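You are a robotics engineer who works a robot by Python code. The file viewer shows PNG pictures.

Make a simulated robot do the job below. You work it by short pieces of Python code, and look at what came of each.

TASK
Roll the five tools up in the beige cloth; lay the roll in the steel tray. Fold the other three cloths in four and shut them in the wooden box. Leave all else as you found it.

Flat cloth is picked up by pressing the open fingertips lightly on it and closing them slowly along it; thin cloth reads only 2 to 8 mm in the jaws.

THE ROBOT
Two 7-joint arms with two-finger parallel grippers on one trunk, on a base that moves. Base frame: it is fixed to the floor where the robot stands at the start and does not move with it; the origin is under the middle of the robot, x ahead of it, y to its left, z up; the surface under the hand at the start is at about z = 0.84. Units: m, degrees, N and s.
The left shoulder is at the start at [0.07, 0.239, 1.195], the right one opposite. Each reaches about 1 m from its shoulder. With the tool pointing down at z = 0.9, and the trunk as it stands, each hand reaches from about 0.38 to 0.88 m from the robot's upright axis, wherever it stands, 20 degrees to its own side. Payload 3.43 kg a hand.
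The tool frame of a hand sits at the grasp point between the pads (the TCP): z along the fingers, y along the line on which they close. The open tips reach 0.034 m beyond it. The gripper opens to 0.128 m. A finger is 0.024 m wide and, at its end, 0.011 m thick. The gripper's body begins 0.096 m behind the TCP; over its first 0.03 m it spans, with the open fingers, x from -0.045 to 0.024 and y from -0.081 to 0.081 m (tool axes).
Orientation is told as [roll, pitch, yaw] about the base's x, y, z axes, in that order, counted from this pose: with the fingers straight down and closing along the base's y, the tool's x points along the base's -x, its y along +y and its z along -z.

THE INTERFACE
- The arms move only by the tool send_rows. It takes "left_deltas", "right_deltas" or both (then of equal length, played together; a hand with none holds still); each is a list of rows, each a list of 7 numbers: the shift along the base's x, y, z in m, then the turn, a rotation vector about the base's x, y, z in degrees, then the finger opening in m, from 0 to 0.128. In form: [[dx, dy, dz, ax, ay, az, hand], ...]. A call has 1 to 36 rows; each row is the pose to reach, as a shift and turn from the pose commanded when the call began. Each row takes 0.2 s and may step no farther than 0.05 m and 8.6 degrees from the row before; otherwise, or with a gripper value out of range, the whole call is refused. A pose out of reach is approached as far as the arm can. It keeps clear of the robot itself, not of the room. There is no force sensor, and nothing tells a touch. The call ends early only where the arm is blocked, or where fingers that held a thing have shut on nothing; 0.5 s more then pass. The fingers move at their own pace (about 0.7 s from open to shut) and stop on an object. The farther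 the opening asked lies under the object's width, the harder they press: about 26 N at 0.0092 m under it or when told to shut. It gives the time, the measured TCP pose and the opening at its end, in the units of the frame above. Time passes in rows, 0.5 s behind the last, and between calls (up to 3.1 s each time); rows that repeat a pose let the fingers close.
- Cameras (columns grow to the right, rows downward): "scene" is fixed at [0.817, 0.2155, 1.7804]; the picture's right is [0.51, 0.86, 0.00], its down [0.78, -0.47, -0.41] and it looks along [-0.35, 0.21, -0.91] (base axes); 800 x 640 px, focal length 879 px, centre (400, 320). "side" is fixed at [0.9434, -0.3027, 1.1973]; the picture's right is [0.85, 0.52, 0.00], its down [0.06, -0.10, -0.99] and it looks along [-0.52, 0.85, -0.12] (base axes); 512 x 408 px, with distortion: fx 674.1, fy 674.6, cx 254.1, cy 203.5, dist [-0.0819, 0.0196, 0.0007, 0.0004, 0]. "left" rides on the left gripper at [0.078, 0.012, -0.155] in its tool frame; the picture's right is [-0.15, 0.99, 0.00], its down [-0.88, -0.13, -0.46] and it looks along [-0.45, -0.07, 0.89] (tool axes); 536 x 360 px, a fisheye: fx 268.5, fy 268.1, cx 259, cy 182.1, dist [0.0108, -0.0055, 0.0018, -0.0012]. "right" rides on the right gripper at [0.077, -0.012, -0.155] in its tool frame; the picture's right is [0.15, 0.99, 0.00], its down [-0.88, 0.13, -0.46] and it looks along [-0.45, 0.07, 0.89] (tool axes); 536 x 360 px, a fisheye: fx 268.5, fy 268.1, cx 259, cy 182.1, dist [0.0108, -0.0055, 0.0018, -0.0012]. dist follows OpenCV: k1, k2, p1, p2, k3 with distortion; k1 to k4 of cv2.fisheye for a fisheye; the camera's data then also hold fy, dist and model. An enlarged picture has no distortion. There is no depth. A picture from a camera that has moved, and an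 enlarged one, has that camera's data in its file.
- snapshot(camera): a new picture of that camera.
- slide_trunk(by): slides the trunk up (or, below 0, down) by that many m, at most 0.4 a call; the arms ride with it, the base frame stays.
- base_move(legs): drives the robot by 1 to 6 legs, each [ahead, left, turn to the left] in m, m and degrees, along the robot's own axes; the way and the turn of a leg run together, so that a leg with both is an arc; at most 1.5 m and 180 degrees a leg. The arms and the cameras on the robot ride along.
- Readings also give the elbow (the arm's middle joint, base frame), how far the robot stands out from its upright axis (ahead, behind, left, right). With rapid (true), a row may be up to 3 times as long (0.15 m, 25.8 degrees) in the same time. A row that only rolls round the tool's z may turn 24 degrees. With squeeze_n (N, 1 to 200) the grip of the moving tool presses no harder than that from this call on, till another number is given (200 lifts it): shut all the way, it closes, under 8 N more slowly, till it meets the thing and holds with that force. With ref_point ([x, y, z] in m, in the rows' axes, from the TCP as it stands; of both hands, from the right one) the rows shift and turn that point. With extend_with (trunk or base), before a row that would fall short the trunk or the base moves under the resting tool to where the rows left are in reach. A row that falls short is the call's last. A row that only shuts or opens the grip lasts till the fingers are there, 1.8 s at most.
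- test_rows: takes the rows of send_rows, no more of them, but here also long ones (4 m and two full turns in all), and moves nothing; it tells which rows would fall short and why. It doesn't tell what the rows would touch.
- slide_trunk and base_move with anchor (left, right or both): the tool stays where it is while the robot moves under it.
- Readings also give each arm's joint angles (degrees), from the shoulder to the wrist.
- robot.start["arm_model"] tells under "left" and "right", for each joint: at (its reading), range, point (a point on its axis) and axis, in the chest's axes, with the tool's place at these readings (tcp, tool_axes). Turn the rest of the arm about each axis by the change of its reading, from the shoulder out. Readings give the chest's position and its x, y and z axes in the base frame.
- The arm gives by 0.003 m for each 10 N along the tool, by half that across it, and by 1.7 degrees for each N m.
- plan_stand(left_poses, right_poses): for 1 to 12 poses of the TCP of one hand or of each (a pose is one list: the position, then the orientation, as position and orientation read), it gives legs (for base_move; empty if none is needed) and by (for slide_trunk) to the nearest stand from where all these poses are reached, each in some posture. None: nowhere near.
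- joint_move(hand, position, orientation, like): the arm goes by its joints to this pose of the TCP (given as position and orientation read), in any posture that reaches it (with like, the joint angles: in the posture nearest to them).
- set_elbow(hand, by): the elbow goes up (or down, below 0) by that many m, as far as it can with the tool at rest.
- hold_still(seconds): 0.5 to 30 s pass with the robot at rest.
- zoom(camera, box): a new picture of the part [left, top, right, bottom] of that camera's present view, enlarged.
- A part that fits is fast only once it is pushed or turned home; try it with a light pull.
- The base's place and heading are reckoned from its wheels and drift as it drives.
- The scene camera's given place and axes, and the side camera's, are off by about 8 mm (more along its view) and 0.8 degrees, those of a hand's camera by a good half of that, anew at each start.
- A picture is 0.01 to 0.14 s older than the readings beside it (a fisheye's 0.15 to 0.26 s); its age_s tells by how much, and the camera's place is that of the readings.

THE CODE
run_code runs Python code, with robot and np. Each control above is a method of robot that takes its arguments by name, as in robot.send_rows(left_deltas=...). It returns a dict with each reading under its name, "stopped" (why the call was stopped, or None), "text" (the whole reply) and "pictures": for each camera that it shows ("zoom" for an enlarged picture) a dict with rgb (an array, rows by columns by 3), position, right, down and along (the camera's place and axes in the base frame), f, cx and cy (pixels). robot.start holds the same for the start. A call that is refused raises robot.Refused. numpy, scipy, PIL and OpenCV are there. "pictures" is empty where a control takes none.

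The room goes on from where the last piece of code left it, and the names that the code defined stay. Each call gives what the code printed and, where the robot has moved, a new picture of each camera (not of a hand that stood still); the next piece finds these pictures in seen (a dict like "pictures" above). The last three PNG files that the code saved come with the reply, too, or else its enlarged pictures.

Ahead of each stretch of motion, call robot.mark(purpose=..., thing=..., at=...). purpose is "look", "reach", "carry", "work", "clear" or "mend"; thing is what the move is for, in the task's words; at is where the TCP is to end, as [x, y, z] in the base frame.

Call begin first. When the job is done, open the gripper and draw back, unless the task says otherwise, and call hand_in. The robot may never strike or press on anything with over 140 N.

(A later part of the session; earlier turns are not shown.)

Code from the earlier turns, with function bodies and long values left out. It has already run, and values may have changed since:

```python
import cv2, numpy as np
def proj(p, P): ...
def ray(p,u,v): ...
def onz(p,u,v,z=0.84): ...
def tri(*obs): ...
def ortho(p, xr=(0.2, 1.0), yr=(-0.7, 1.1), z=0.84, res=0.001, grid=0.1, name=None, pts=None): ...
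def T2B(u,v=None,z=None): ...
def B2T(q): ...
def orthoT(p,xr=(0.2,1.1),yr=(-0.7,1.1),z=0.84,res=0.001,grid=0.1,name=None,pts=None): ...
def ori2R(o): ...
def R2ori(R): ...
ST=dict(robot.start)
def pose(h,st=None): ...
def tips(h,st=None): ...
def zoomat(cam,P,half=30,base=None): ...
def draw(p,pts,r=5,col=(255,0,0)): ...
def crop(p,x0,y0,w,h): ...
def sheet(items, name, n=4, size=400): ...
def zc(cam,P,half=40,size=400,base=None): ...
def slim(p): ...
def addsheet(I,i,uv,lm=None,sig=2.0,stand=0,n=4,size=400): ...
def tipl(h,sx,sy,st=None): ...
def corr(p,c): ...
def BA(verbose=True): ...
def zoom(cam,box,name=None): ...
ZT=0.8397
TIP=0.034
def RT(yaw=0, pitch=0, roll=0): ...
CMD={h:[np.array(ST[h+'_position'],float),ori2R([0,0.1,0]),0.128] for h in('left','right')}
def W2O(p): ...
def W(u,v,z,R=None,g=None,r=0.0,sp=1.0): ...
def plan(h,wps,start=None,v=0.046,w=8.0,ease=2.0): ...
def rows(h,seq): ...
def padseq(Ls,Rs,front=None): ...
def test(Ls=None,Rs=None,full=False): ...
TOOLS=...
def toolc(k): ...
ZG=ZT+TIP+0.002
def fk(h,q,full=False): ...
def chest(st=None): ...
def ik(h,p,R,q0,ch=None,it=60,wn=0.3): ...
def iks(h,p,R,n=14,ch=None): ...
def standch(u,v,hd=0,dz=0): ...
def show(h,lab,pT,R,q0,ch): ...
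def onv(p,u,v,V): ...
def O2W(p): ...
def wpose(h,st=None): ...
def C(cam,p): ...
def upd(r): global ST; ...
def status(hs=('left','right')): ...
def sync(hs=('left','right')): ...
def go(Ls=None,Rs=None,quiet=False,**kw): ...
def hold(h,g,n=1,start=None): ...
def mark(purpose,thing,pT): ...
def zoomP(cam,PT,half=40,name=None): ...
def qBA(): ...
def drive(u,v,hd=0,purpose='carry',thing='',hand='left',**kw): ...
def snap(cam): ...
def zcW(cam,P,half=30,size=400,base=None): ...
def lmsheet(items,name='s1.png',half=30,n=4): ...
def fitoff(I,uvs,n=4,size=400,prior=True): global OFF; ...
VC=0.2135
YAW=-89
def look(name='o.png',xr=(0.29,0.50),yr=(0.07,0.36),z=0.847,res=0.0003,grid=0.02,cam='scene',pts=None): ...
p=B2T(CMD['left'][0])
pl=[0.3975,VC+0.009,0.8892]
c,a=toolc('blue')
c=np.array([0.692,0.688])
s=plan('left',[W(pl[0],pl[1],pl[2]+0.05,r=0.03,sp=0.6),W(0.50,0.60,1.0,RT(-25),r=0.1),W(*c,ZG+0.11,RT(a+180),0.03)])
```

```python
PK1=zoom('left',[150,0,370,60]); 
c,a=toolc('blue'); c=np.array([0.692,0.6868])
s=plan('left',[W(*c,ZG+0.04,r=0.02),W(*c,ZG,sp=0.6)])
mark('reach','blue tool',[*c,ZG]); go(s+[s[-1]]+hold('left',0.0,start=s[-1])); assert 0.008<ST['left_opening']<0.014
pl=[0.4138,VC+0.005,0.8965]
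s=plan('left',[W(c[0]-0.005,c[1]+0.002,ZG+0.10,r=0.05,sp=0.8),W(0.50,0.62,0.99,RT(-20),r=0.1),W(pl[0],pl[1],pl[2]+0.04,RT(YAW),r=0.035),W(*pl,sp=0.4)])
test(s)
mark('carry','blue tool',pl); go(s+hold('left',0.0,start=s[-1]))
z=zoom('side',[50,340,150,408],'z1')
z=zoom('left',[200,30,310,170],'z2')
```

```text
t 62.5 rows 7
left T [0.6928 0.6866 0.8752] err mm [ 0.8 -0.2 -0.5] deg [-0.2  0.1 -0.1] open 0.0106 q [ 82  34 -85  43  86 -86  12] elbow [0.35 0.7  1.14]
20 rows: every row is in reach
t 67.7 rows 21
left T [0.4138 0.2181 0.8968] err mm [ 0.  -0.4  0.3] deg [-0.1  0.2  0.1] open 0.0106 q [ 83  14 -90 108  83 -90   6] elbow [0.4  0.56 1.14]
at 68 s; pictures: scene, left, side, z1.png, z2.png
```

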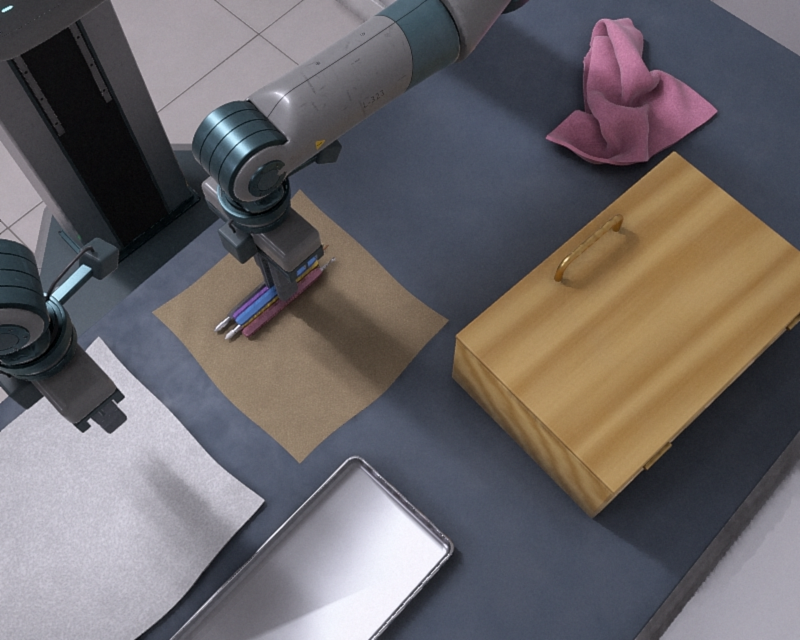

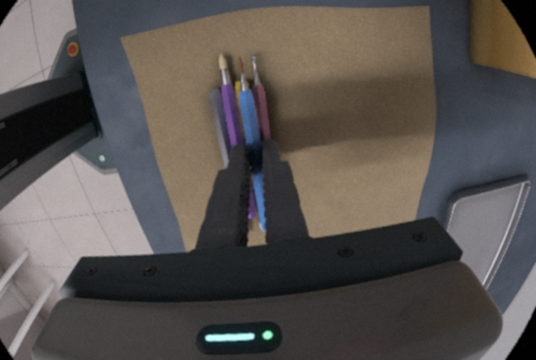

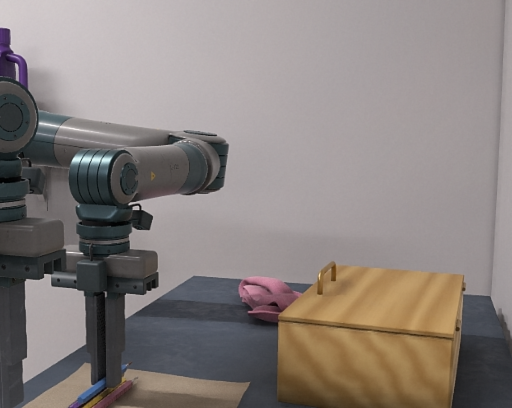

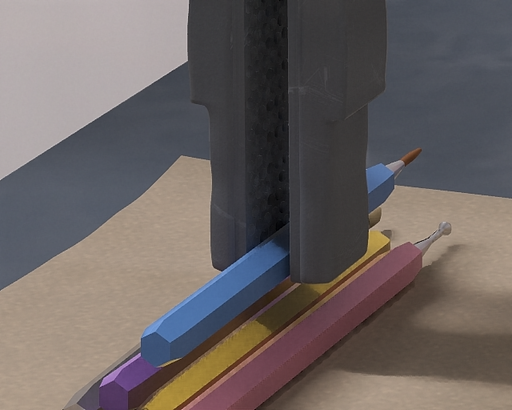

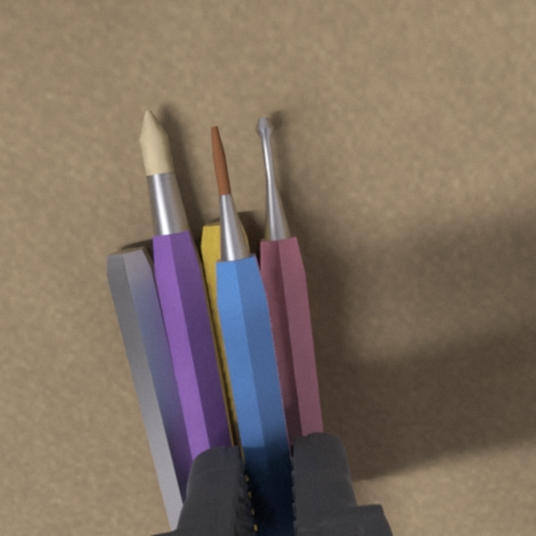

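```python
p=B2T(CMD['left'][0])
mark('clear','blue tool',[0.345,0.315,0.93]); go(hold('left',0.016),quiet=True)
s=plan('left',[W(p[0],p[1],p[2]+0.03,r=0.025,sp=0.6),W(0.335,0.315,0.925,RT(YAW),0.04)])
go(s)
look()
z=zoom('side',[50,340,150,408],'z1')
```

```text
t 70.2 rows 6
left T [0.3349 0.3154 0.9253] err mm [-0.1  0.4  0.3] deg [0.2 0.1 0.2] open 0.041 q [ 84  26 -89 130  85 -92  15] elbow [0.38 0.65 1.15]
at 70 s; pictures: scene, left, side, o.png, z1.png
```

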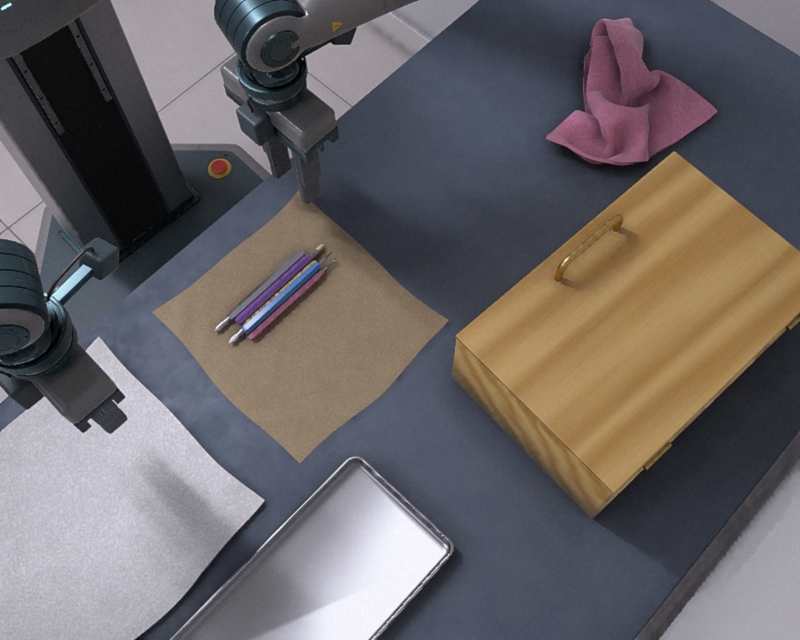

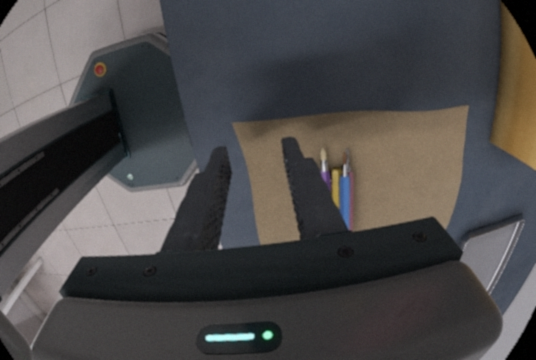

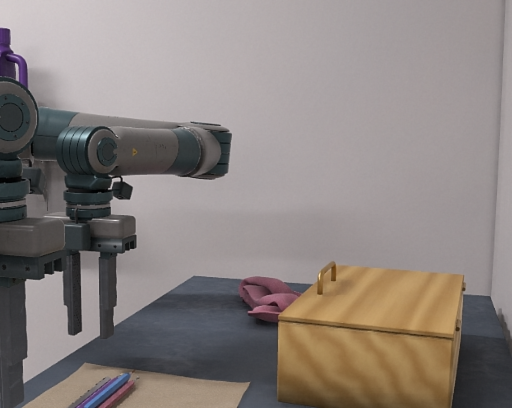

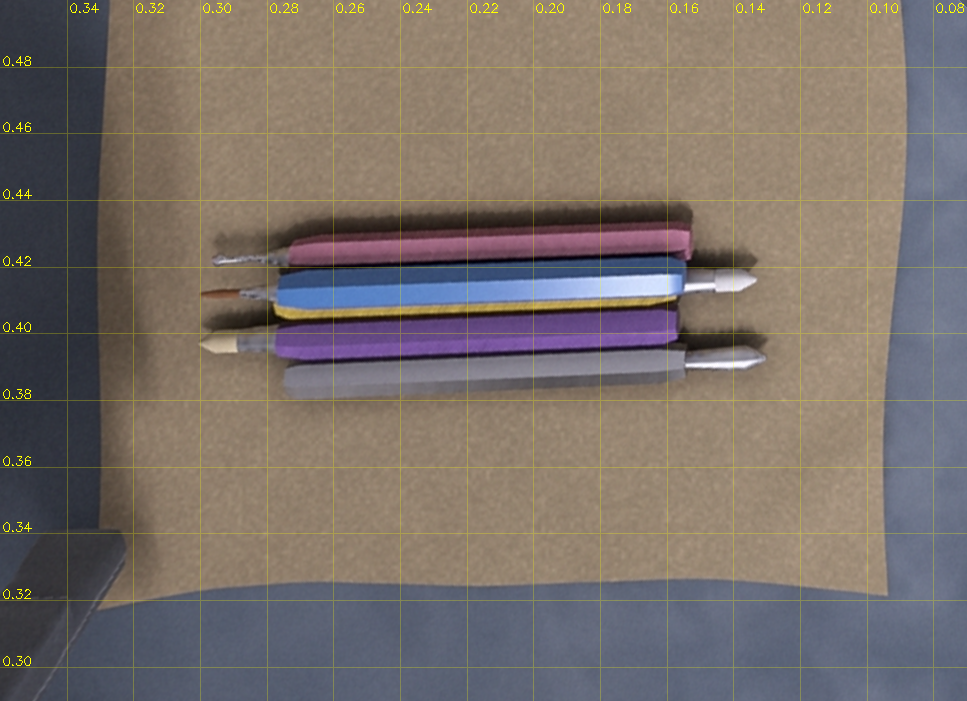

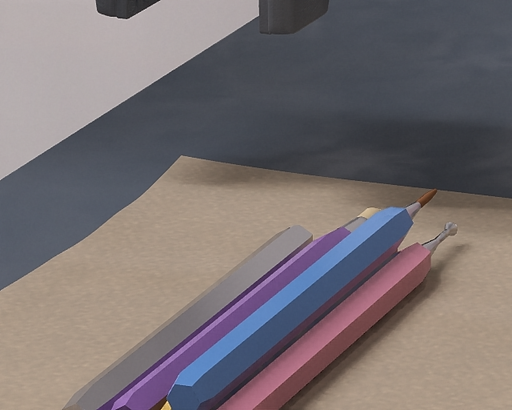

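```python
ZP=ZT+TIP-0.0012
G0=0.028
eL,eR=0.3195,0.3225
pL=[eL+0.003+G0/2,0.3150,ZP]; pR=[eR+0.003+G0/2,0.1125,ZP]
sR=plan('right',[W(pR[0],pR[1]-0.005,ZP+0.04,RT(YAW),G0,r=0.03),W(*pR,sp=0.35)])
sL=plan('left',[W(pL[0],pL[1],ZP+0.03,RT(YAW),G0,r=0.01),W(*pL,sp=0.35)])
sL=[tuple(CMD['left'])]*(len(sR)-len(sL))+sL
test(sL,sR)
mark('reach','beige cloth',pR); go(sL,sR)
z=zoom('left',[190,90,330,200],'z1'); z=zoom('right',[190,90,330,200],'z2')
```

```text
9 rows: every row is in reach
t 72.4 rows 9
left T [0.3363 0.3157 0.8752] err mm [-0.2  0.7  2.7] deg [0.3 0.1 0.2] open 0.0282 q [ 80  26 -93 129  78 -90  14] elbow [0.37 0.65 1.12]
right T [0.3395 0.1123 0.8753] err mm [-0.  -0.2  2.8] deg [-0.1 -0.2 -0.3] open 0.0275 q [  86   37 -100  133 -101   83    6] elbow [ 0.34 -0.22  1.16]
at 72 s; pictures: scene, right, left, side, z1.png, z2.png
```

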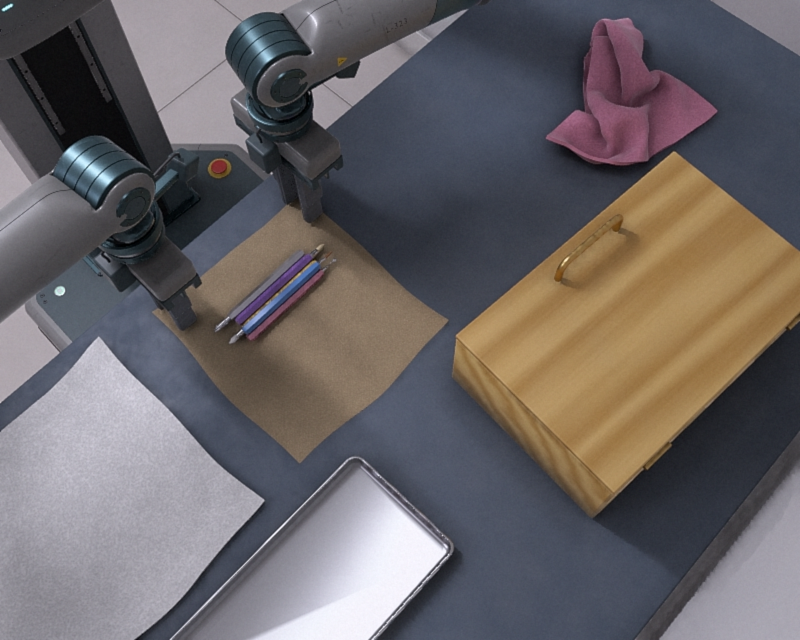

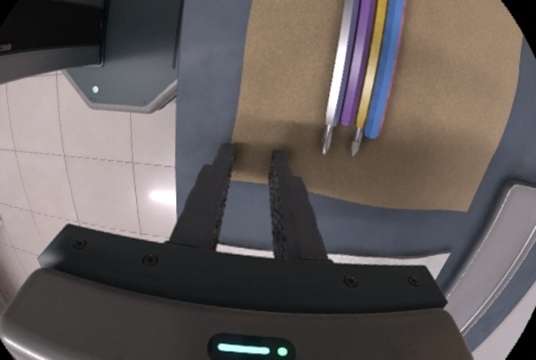

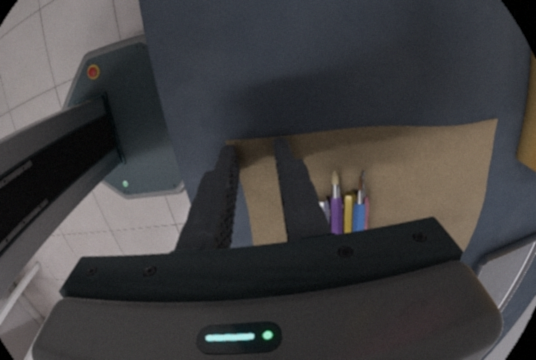

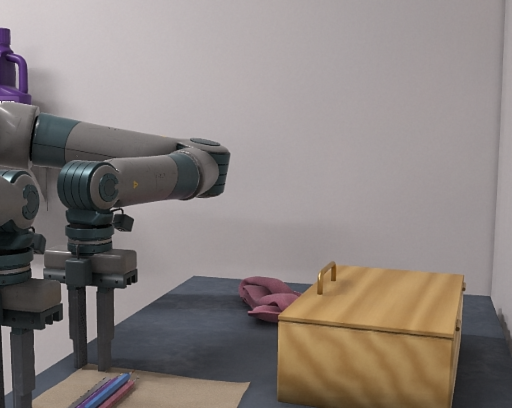

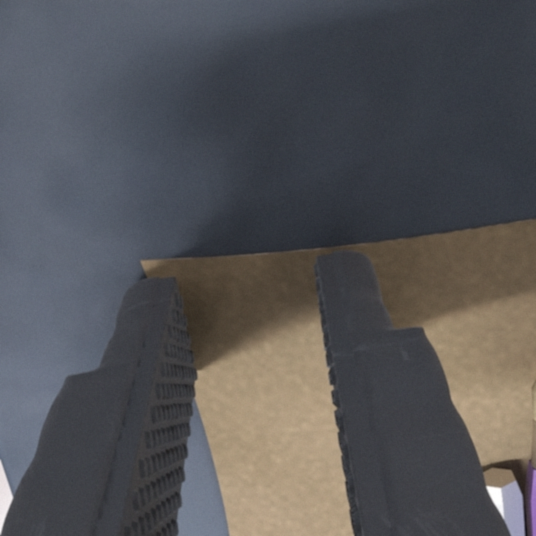

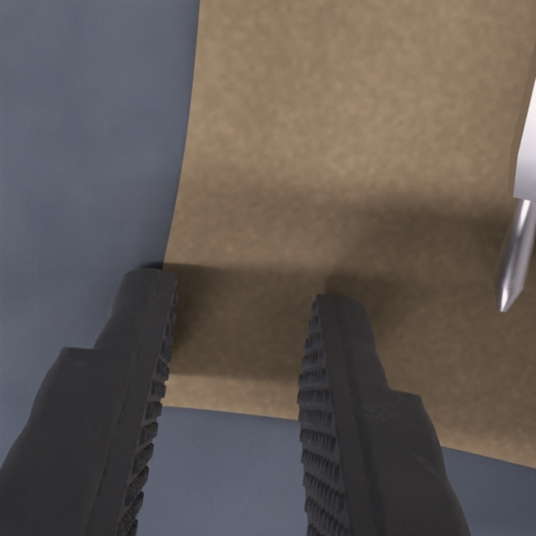

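```python
def pinch(h,dirT,g0=None,step=0.004,dz=0.0,k=1.0):
    # dirT: unit vector (table axes) toward the finger that stays put
    p,R,g=CMD[h]; g0=g0 or g; out=[]; n=int(np.ceil(g0/step)); d=T2B([dirT[0],dirT[1],0])
    for i in range(1,n+1):
        gi=g0*(1-i/n); out.append((p+d*k*(g0-max(gi,0.003))/2+[0,0,dz],R,gi))
    return out+[out[-1]]
mark('reach','beige cloth',[0.352,0.1125,0.875])
go(pinch('left',(1,0),dz=0.001),pinch('right',(1,0),dz=0.001))
z=zoom('left',[190,90,330,200],'z1'); z=zoom('right',[190,90,330,200],'z2'); z=zoom('side',[0,330,150,408],'z3')
```

```text
t 74.6 rows 8
left T [0.3488 0.3153 0.8753] err mm [-0.2  0.3  1.8] deg [0.1 0.3 0.2] open 0.0019 q [ 80  27 -93 126  79 -90  11] elbow [0.37 0.65 1.12]
right T [0.3519 0.1133 0.8753] err mm [-0.1  0.8  1.8] deg [ 0.1 -0.1 -0.1] open 0.0019 q [  86   37 -100  131 -101   83    4] elbow [ 0.34 -0.22  1.16]
at 75 s; pictures: scene, right, left, side, z1.png, z2.png, z3.png
```

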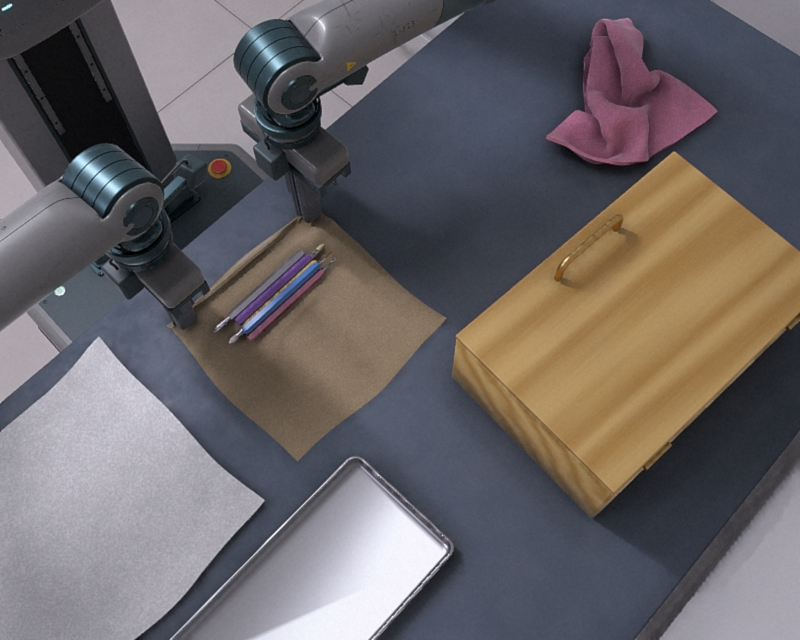

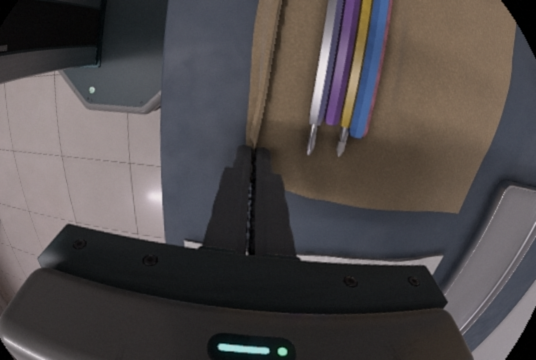

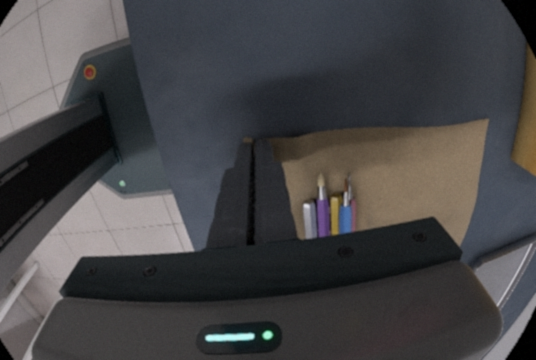

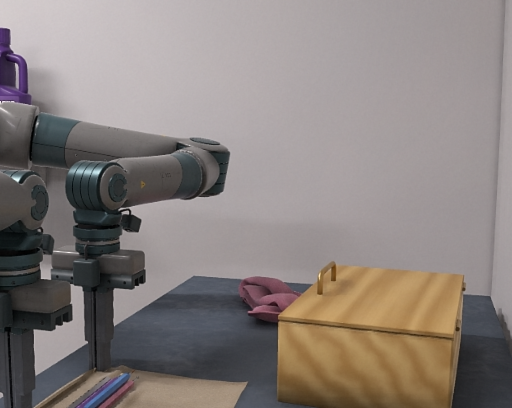

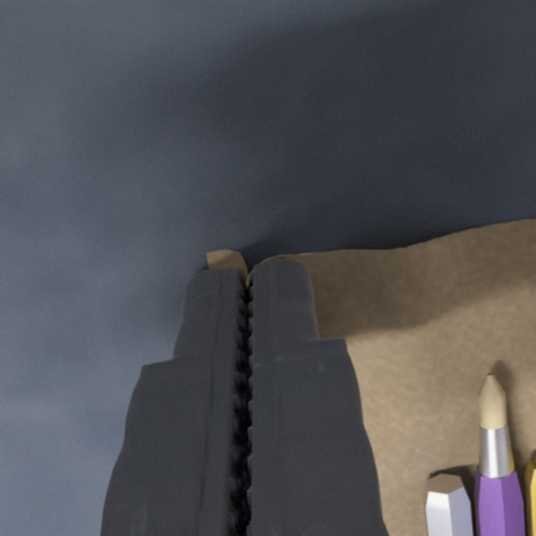

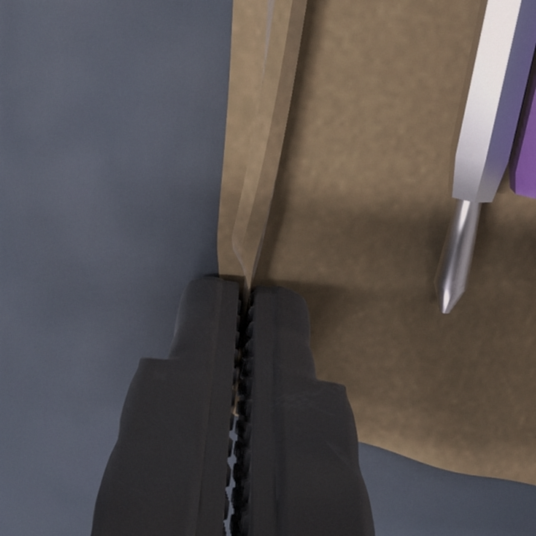

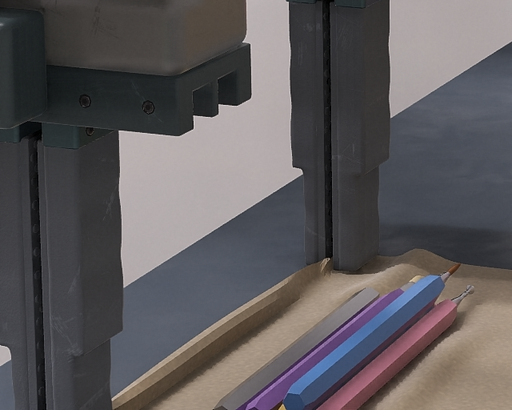

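```python
def Wt(u,v,h,R,g=None,r=0.0,sp=1.0,tip=TIP):
    return dict(p=T2B([u,v,ZT+h])-tip*R[:,2],R=R,g=g,r=r,sp=sp)
def tipT(h):
    p,R=wpose(h); q=B2T(p+TIP*R[:,2]); q[2]-=ZT; return q
arc=[(0.355,0.016,3),(0.368,0.028,10),(0.386,0.033,19),(0.405,0.031,28),(0.424,0.026,35)]
def flap(h,v,du):
    return plan(h,[Wt(u+du,v,hh,RT(YAW,pt),0.0,r=0.01) for u,hh,pt in arc],v=0.010,w=4.5)
sL=flap('left',0.3155,-0.002); sR=flap('right',0.1125,0.003)
n=max(len(sL),len(sR)); print(len(sL),len(sR))
test(sL,sR)
mark('work','beige cloth',B2T(sR[-1][0])); go(sL,sR)
print(tipT('left'),tipT('right'))
z=zoom('left',[190,90,350,240],'z1'); z=zoom('right',[190,0,350,200],'z2'); z=zoom('side',[20,330,170,408],'z3')
```

```text
13 13
13 rows: every row is in reach
t 77.9 rows 13
left T [0.4413 0.3161 0.8941] err mm [-0.2  0.6  0.5] deg [-0.1  0.2  0.1] open 0.0019 q [  79   20  -88   82  112 -103  -23] elbow [0.39 0.6  1.11]
right T [0.4466 0.1127 0.8935] err mm [ 0.1  0.2 -0.1] deg [-0.1 -0.2 -0.4] open 0.0019 q [ 84  27 -97  85 -65  99 -32] elbow [ 0.38 -0.15  1.15]
[0.4217 0.3161 0.0266] [0.4272 0.1128 0.0259]
at 78 s; pictures: scene, right, left, side, z1.png, z2.png, z3.png
```

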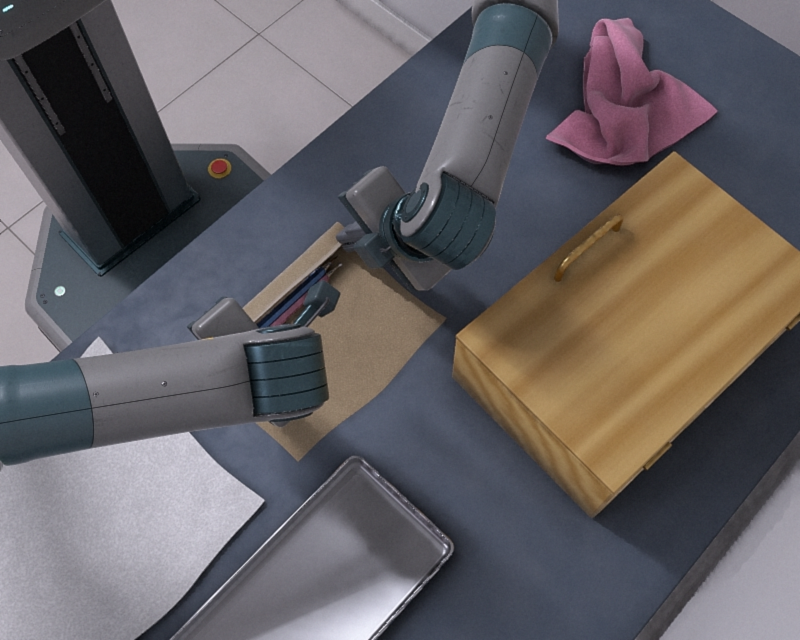

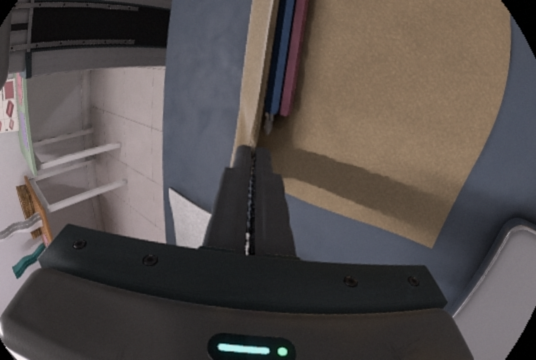

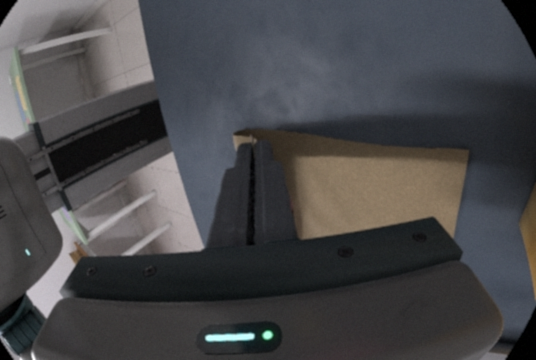

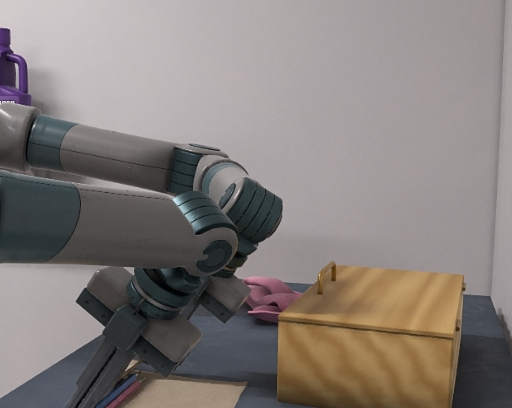

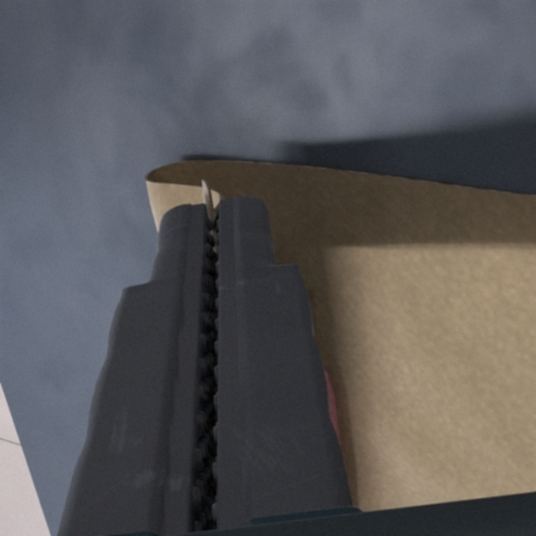

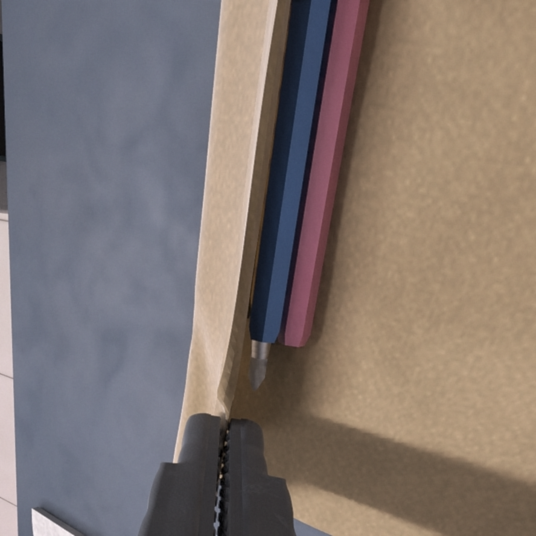

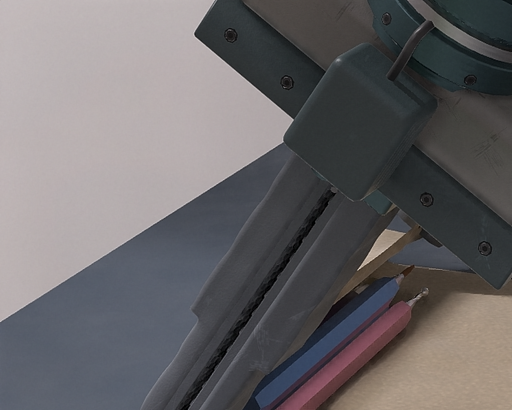

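```python
z1=zoom('scene',[220,200,380,350],'z1')
p=look(xr=(0.36,0.60),z=0.847,cam='right',yr=(0.07,0.30),res=0.0004)
z2=zoom('left',[215,110,295,170],'z2')
```

```text
at 78 s; pictures: z1.png, o.png, z2.png
```

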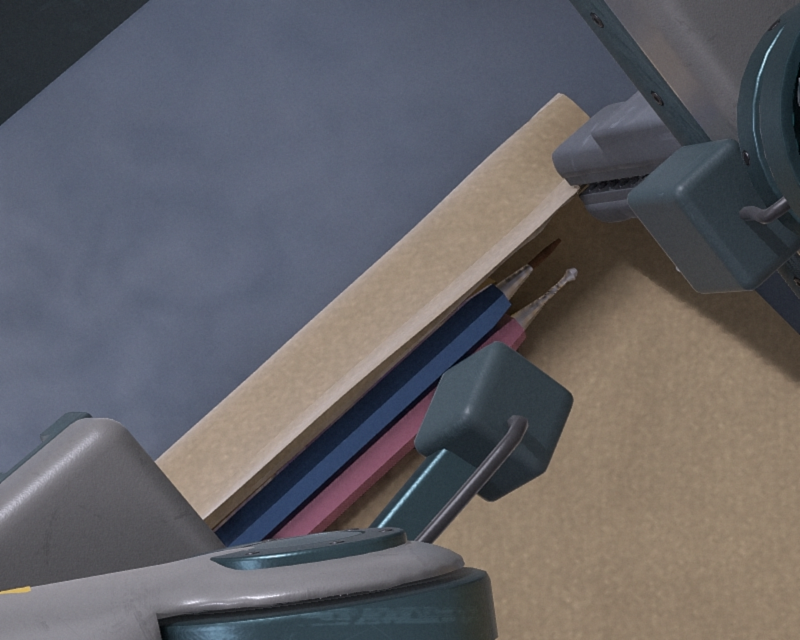

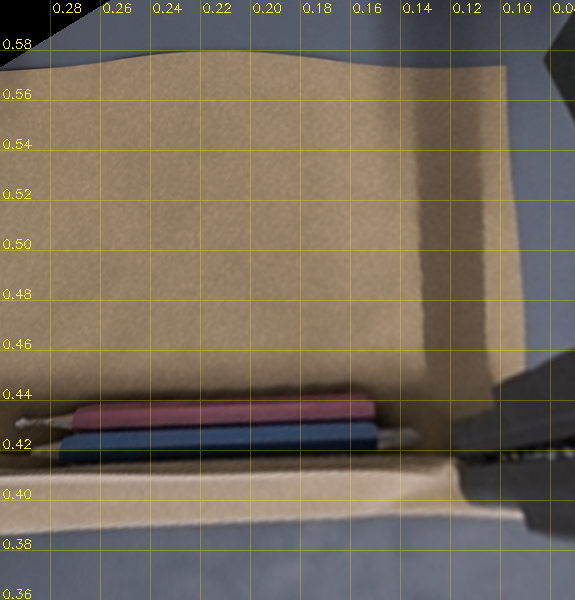

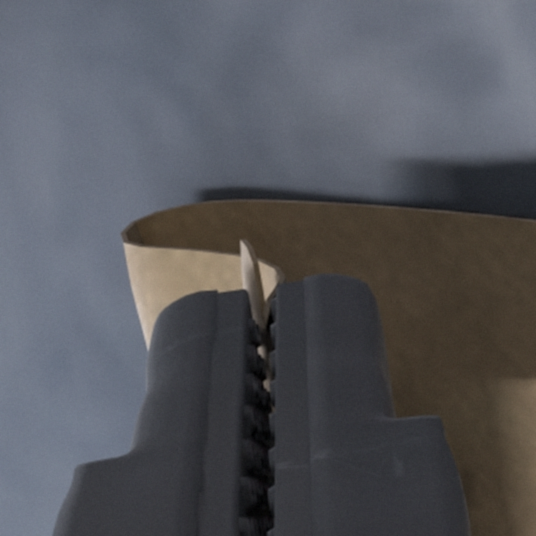

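```python
arc=[(0.437,0.028,32),(0.450,0.025,29),(0.455,0.017,27)]
sL=flap('left',0.3155,-0.002); sR=flap('right',0.1125,0.003)
mark('work','beige cloth',B2T(sR[-1][0])); go(sL,sR)
print(tipT('left'),tipT('right'))
z1=zoom('scene',[220,200,400,370],'z1')
z=zoom('right',[190,0,350,200],'z2'); z=zoom('left',[200,90,330,200],'z3')
```

```text
t 79.6 rows 6
left T [0.4685 0.3161 0.887 ] err mm [0.  0.6 0. ] deg [-0.1 -0.1  0.2] open 0.0019 q [ 80  20 -88  83 105 -99 -24] elbow [0.39 0.6  1.12]
right T [0.4743 0.113  0.8871] err mm [0.8 0.5 0.1] deg [ 0.   0.1 -0.2] open 0.0019 q [ 85  27 -96  85 -71  95 -33] elbow [ 0.38 -0.15  1.16]
[0.4531 0.316  0.017 ] [0.4588 0.1131 0.0171]
at 80 s; pictures: scene, right, left, side, z1.png, z2.png, z3.png
```

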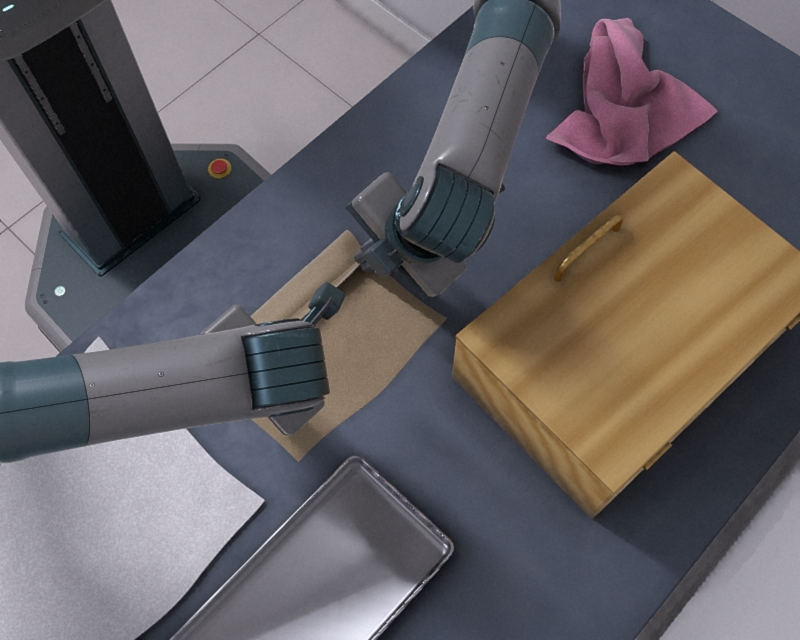

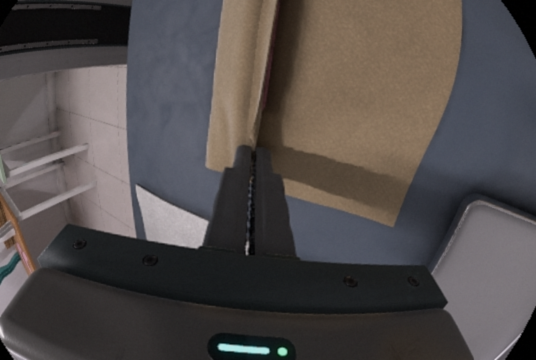

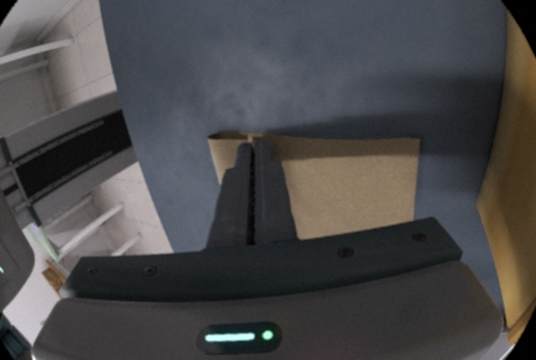

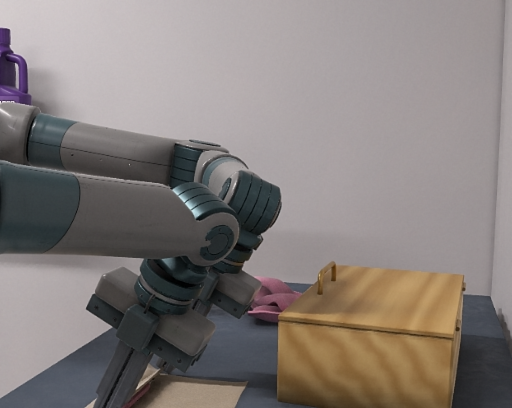

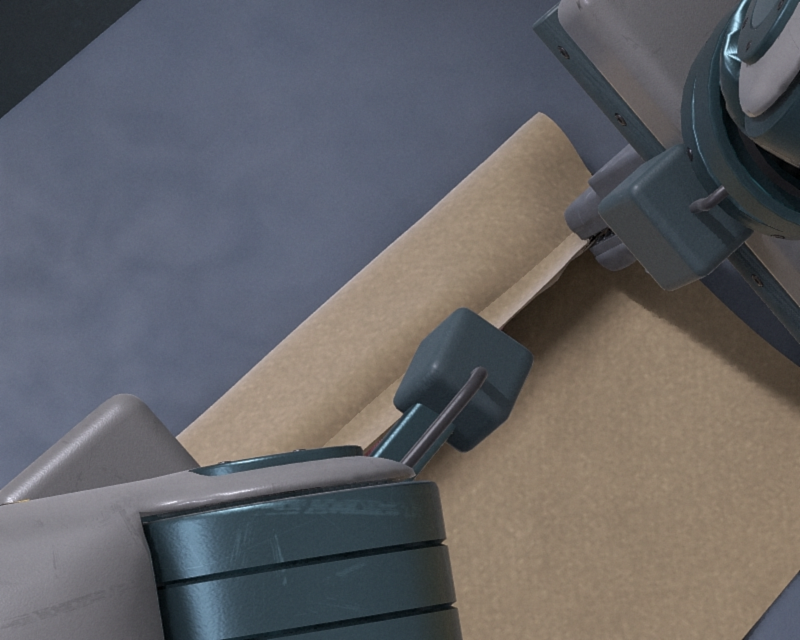

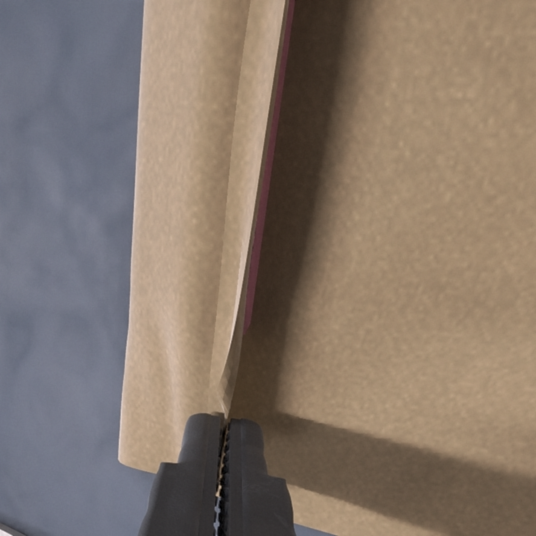

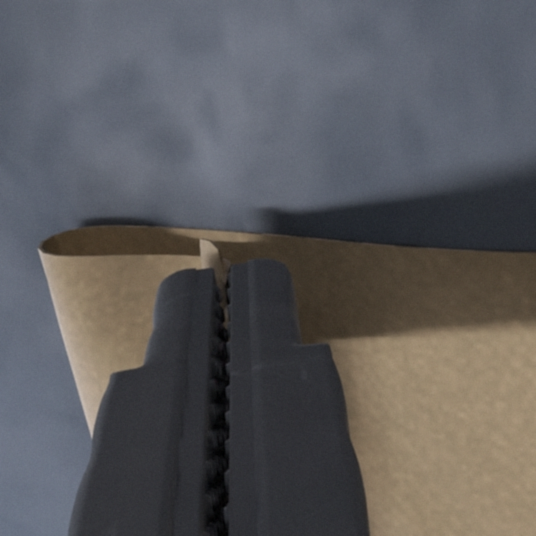

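```python
def rel(h,v,du):
    s=hold(h,0.028,2)
    return s+plan(h,[Wt(0.470+du,v,0.045,RT(YAW,22),0.028,r=0.02,sp=0.6),Wt(0.53+du,v,0.065,RT(YAW,0),0.028)],start=s[-1],v=0.025,w=6)
sL=rel('left',0.3155,-0.002); sR=rel('right',0.1125,0.003)
mark('clear','beige cloth',B2T(sR[-1][0])); go(sL,sR)
z1=zoom('scene',[200,200,400,380],'z1')
z=zoom('side',[60,335,200,408],'z2'); z=zoom('right',[100,0,330,200],'z3')
```

```text
t 82.6 rows 10
left T [0.5281 0.3159 0.9384] err mm [ 0.1  0.4 -0.3] deg [ 0.1  0.5 -0.2] open 0.0278 q [ 88  23 -89  95  88 -91 -17] elbow [0.39 0.63 1.18]
right T [0.5333 0.1124 0.9381] err mm [ 0.3 -0.1 -0.6] deg [-0.  -0.  -0.2] open 0.028 q [ 92  31 -96  98 -89  85 -24] elbow [ 0.37 -0.18  1.2 ]
at 83 s; pictures: scene, right, left, side, z1.png, z2.png, z3.png
```

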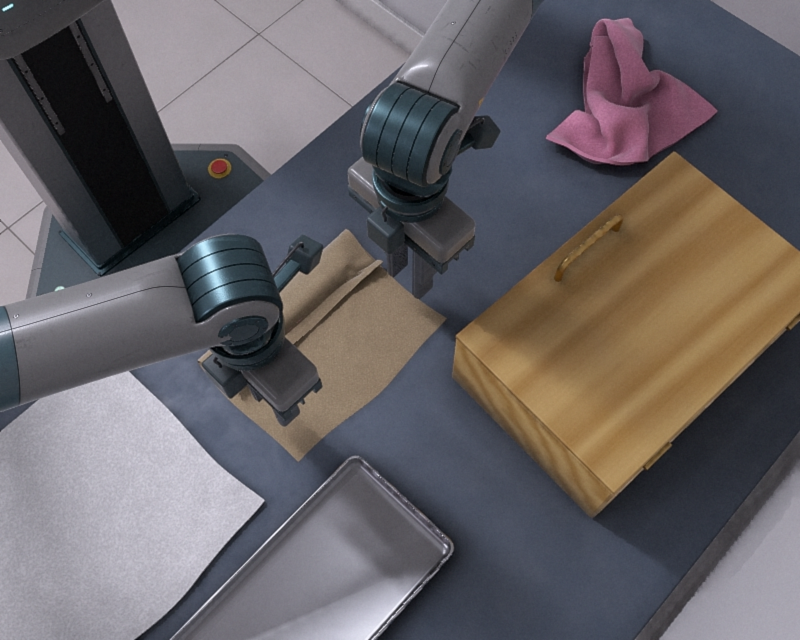

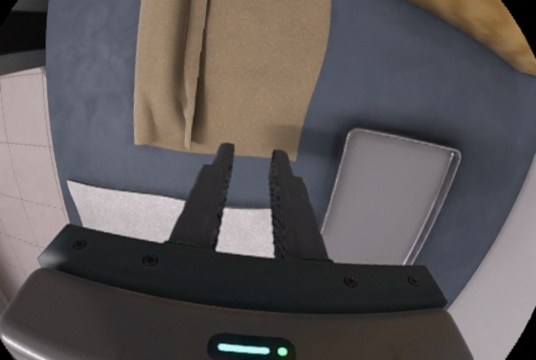

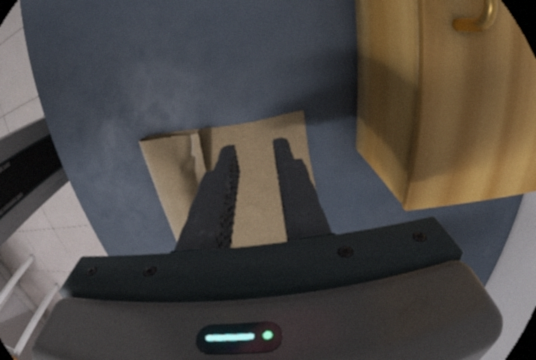

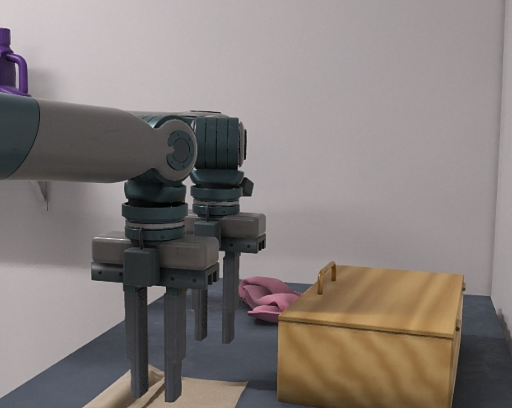

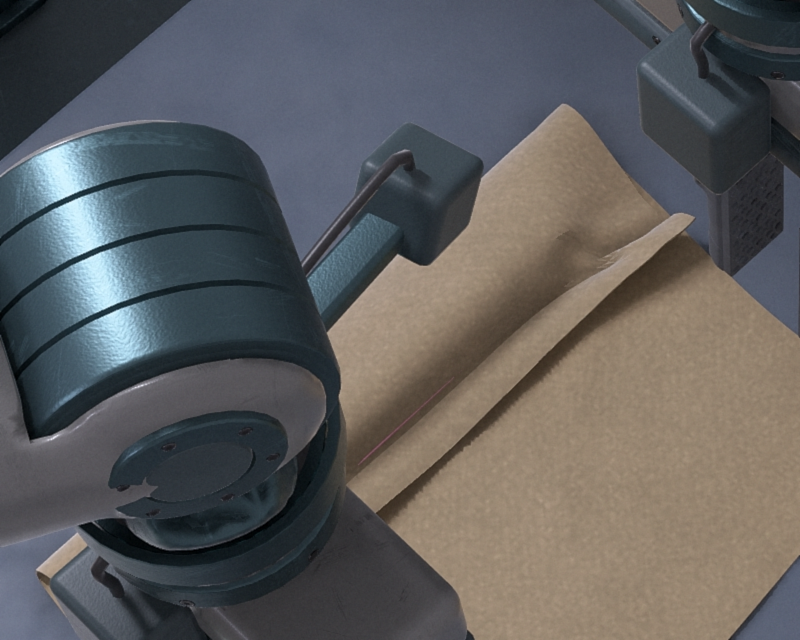

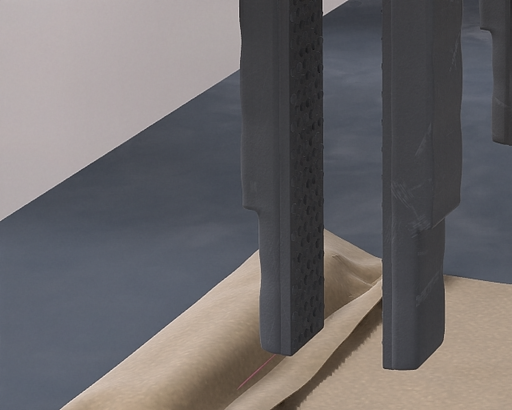

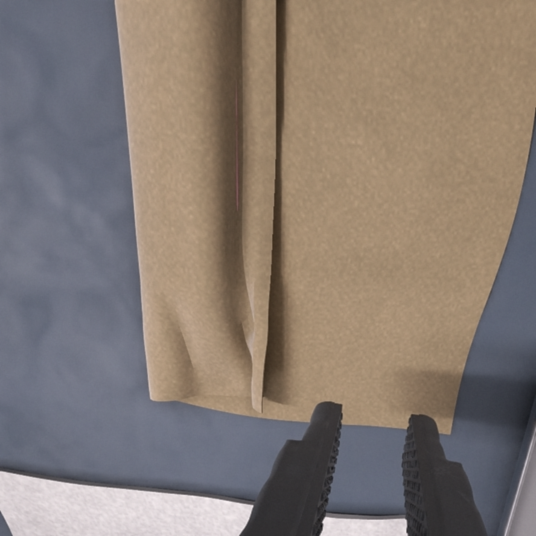

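```python
pr=look('o1.png',xr=(0.38,0.60),z=0.85,cam='right',yr=(0.07,0.28),res=0.0004)
pl_=look('o2.png',xr=(0.38,0.60),z=0.842,cam='left',yr=(0.2,0.36),res=0.0004)
zl=zoom('left',[125,100,235,180],'z3')
```

```text
at 83 s; pictures: o1.png, o2.png, z3.png
```

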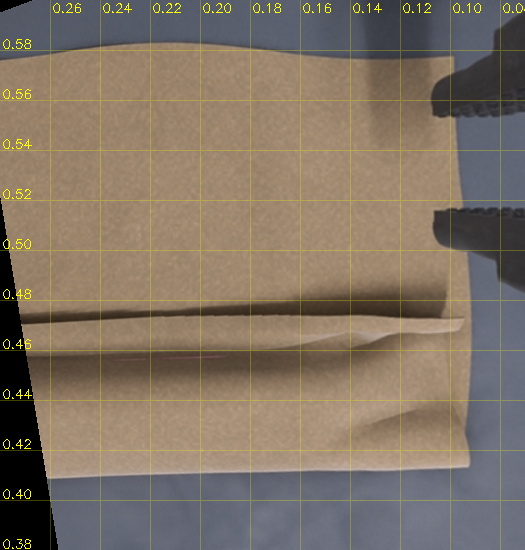

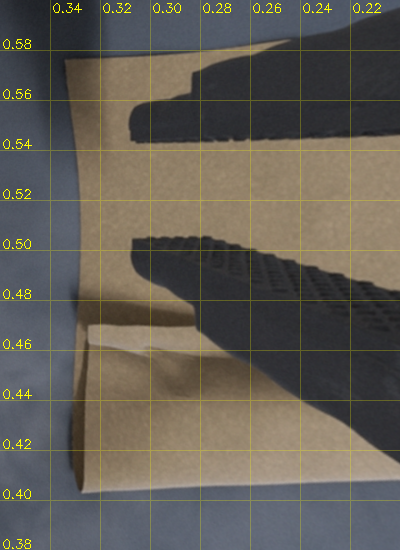

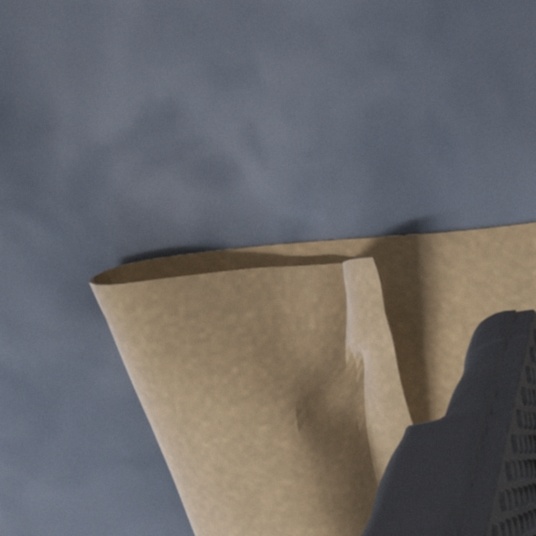

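```python
z1=zoom('scene',[338,242,388,282],'z1')
z2=zoom('left',[175,120,225,180],'z2')
z3=zoom('right',[165,100,215,160],'z3')
```

```text
at 83 s; pictures: z1.png, z2.png, z3.png
```

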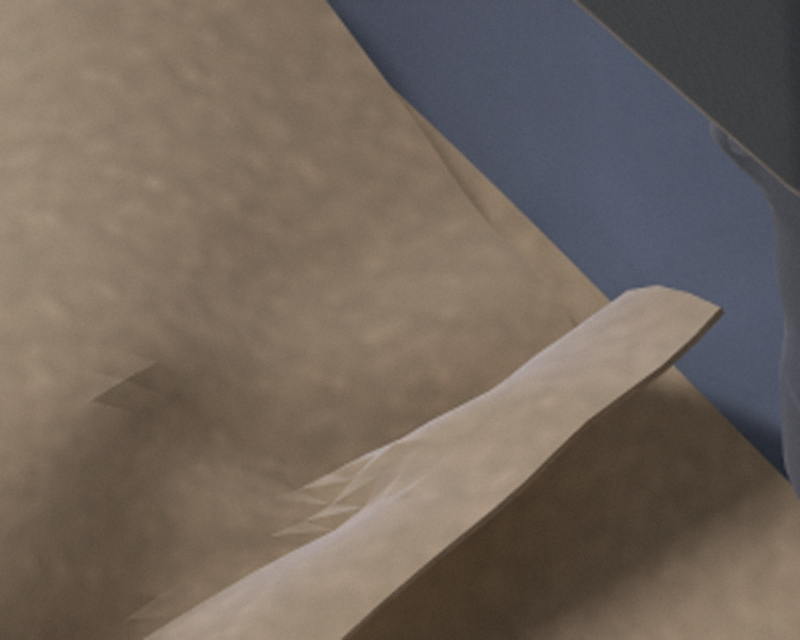

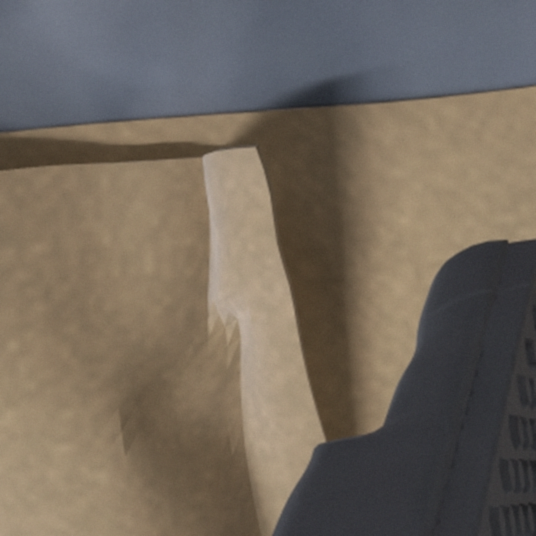

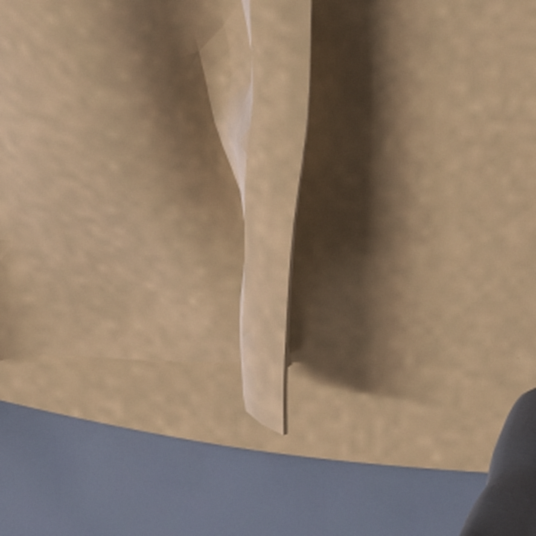

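```python
ZP=ZT+TIP-0.0002; G0=0.023
pL=[0.5772-0.003-G0/2,0.3175,ZP]; pR=[0.5772-0.003-G0/2,0.1135,ZP]
sL=plan('left',[W(pL[0],pL[1],ZP+0.025,RT(-90),G0,r=0.02),W(*pL,sp=0.35)])
sR=plan('right',[W(pR[0],pR[1],ZP+0.025,RT(-90),G0,r=0.02),W(*pR,sp=0.35)])
test(sL,sR)
mark('reach','beige cloth',pR); go(sL,sR)
I=[('l',zcW('left',T2B([0.565,0.3175,0.841]),45,base=snap('left'))),('r',zcW('right',T2B([0.565,0.1135,0.841]),45,base=snap('right')))]
sheet(I,'s1.png',n=2)
```

```text
5 rows: every row is in reach
t 84.3 rows 5
left T [0.5627 0.3179 0.8753] err mm [-0.   0.4  1.8] deg [-0.1  0.  -0. ] open 0.0226 q [ 83  21 -91  87  84 -86 -24] elbow [0.39 0.61 1.14]
right T [0.5632 0.1135 0.8752] err mm [0.5 0.  1.7] deg [ 0.  0. -0.] open 0.0211 q [ 88  28 -98  90 -92  80 -28] elbow [ 0.37 -0.16  1.17]
at 84 s; pictures: scene, right, left, side, s1.png
```

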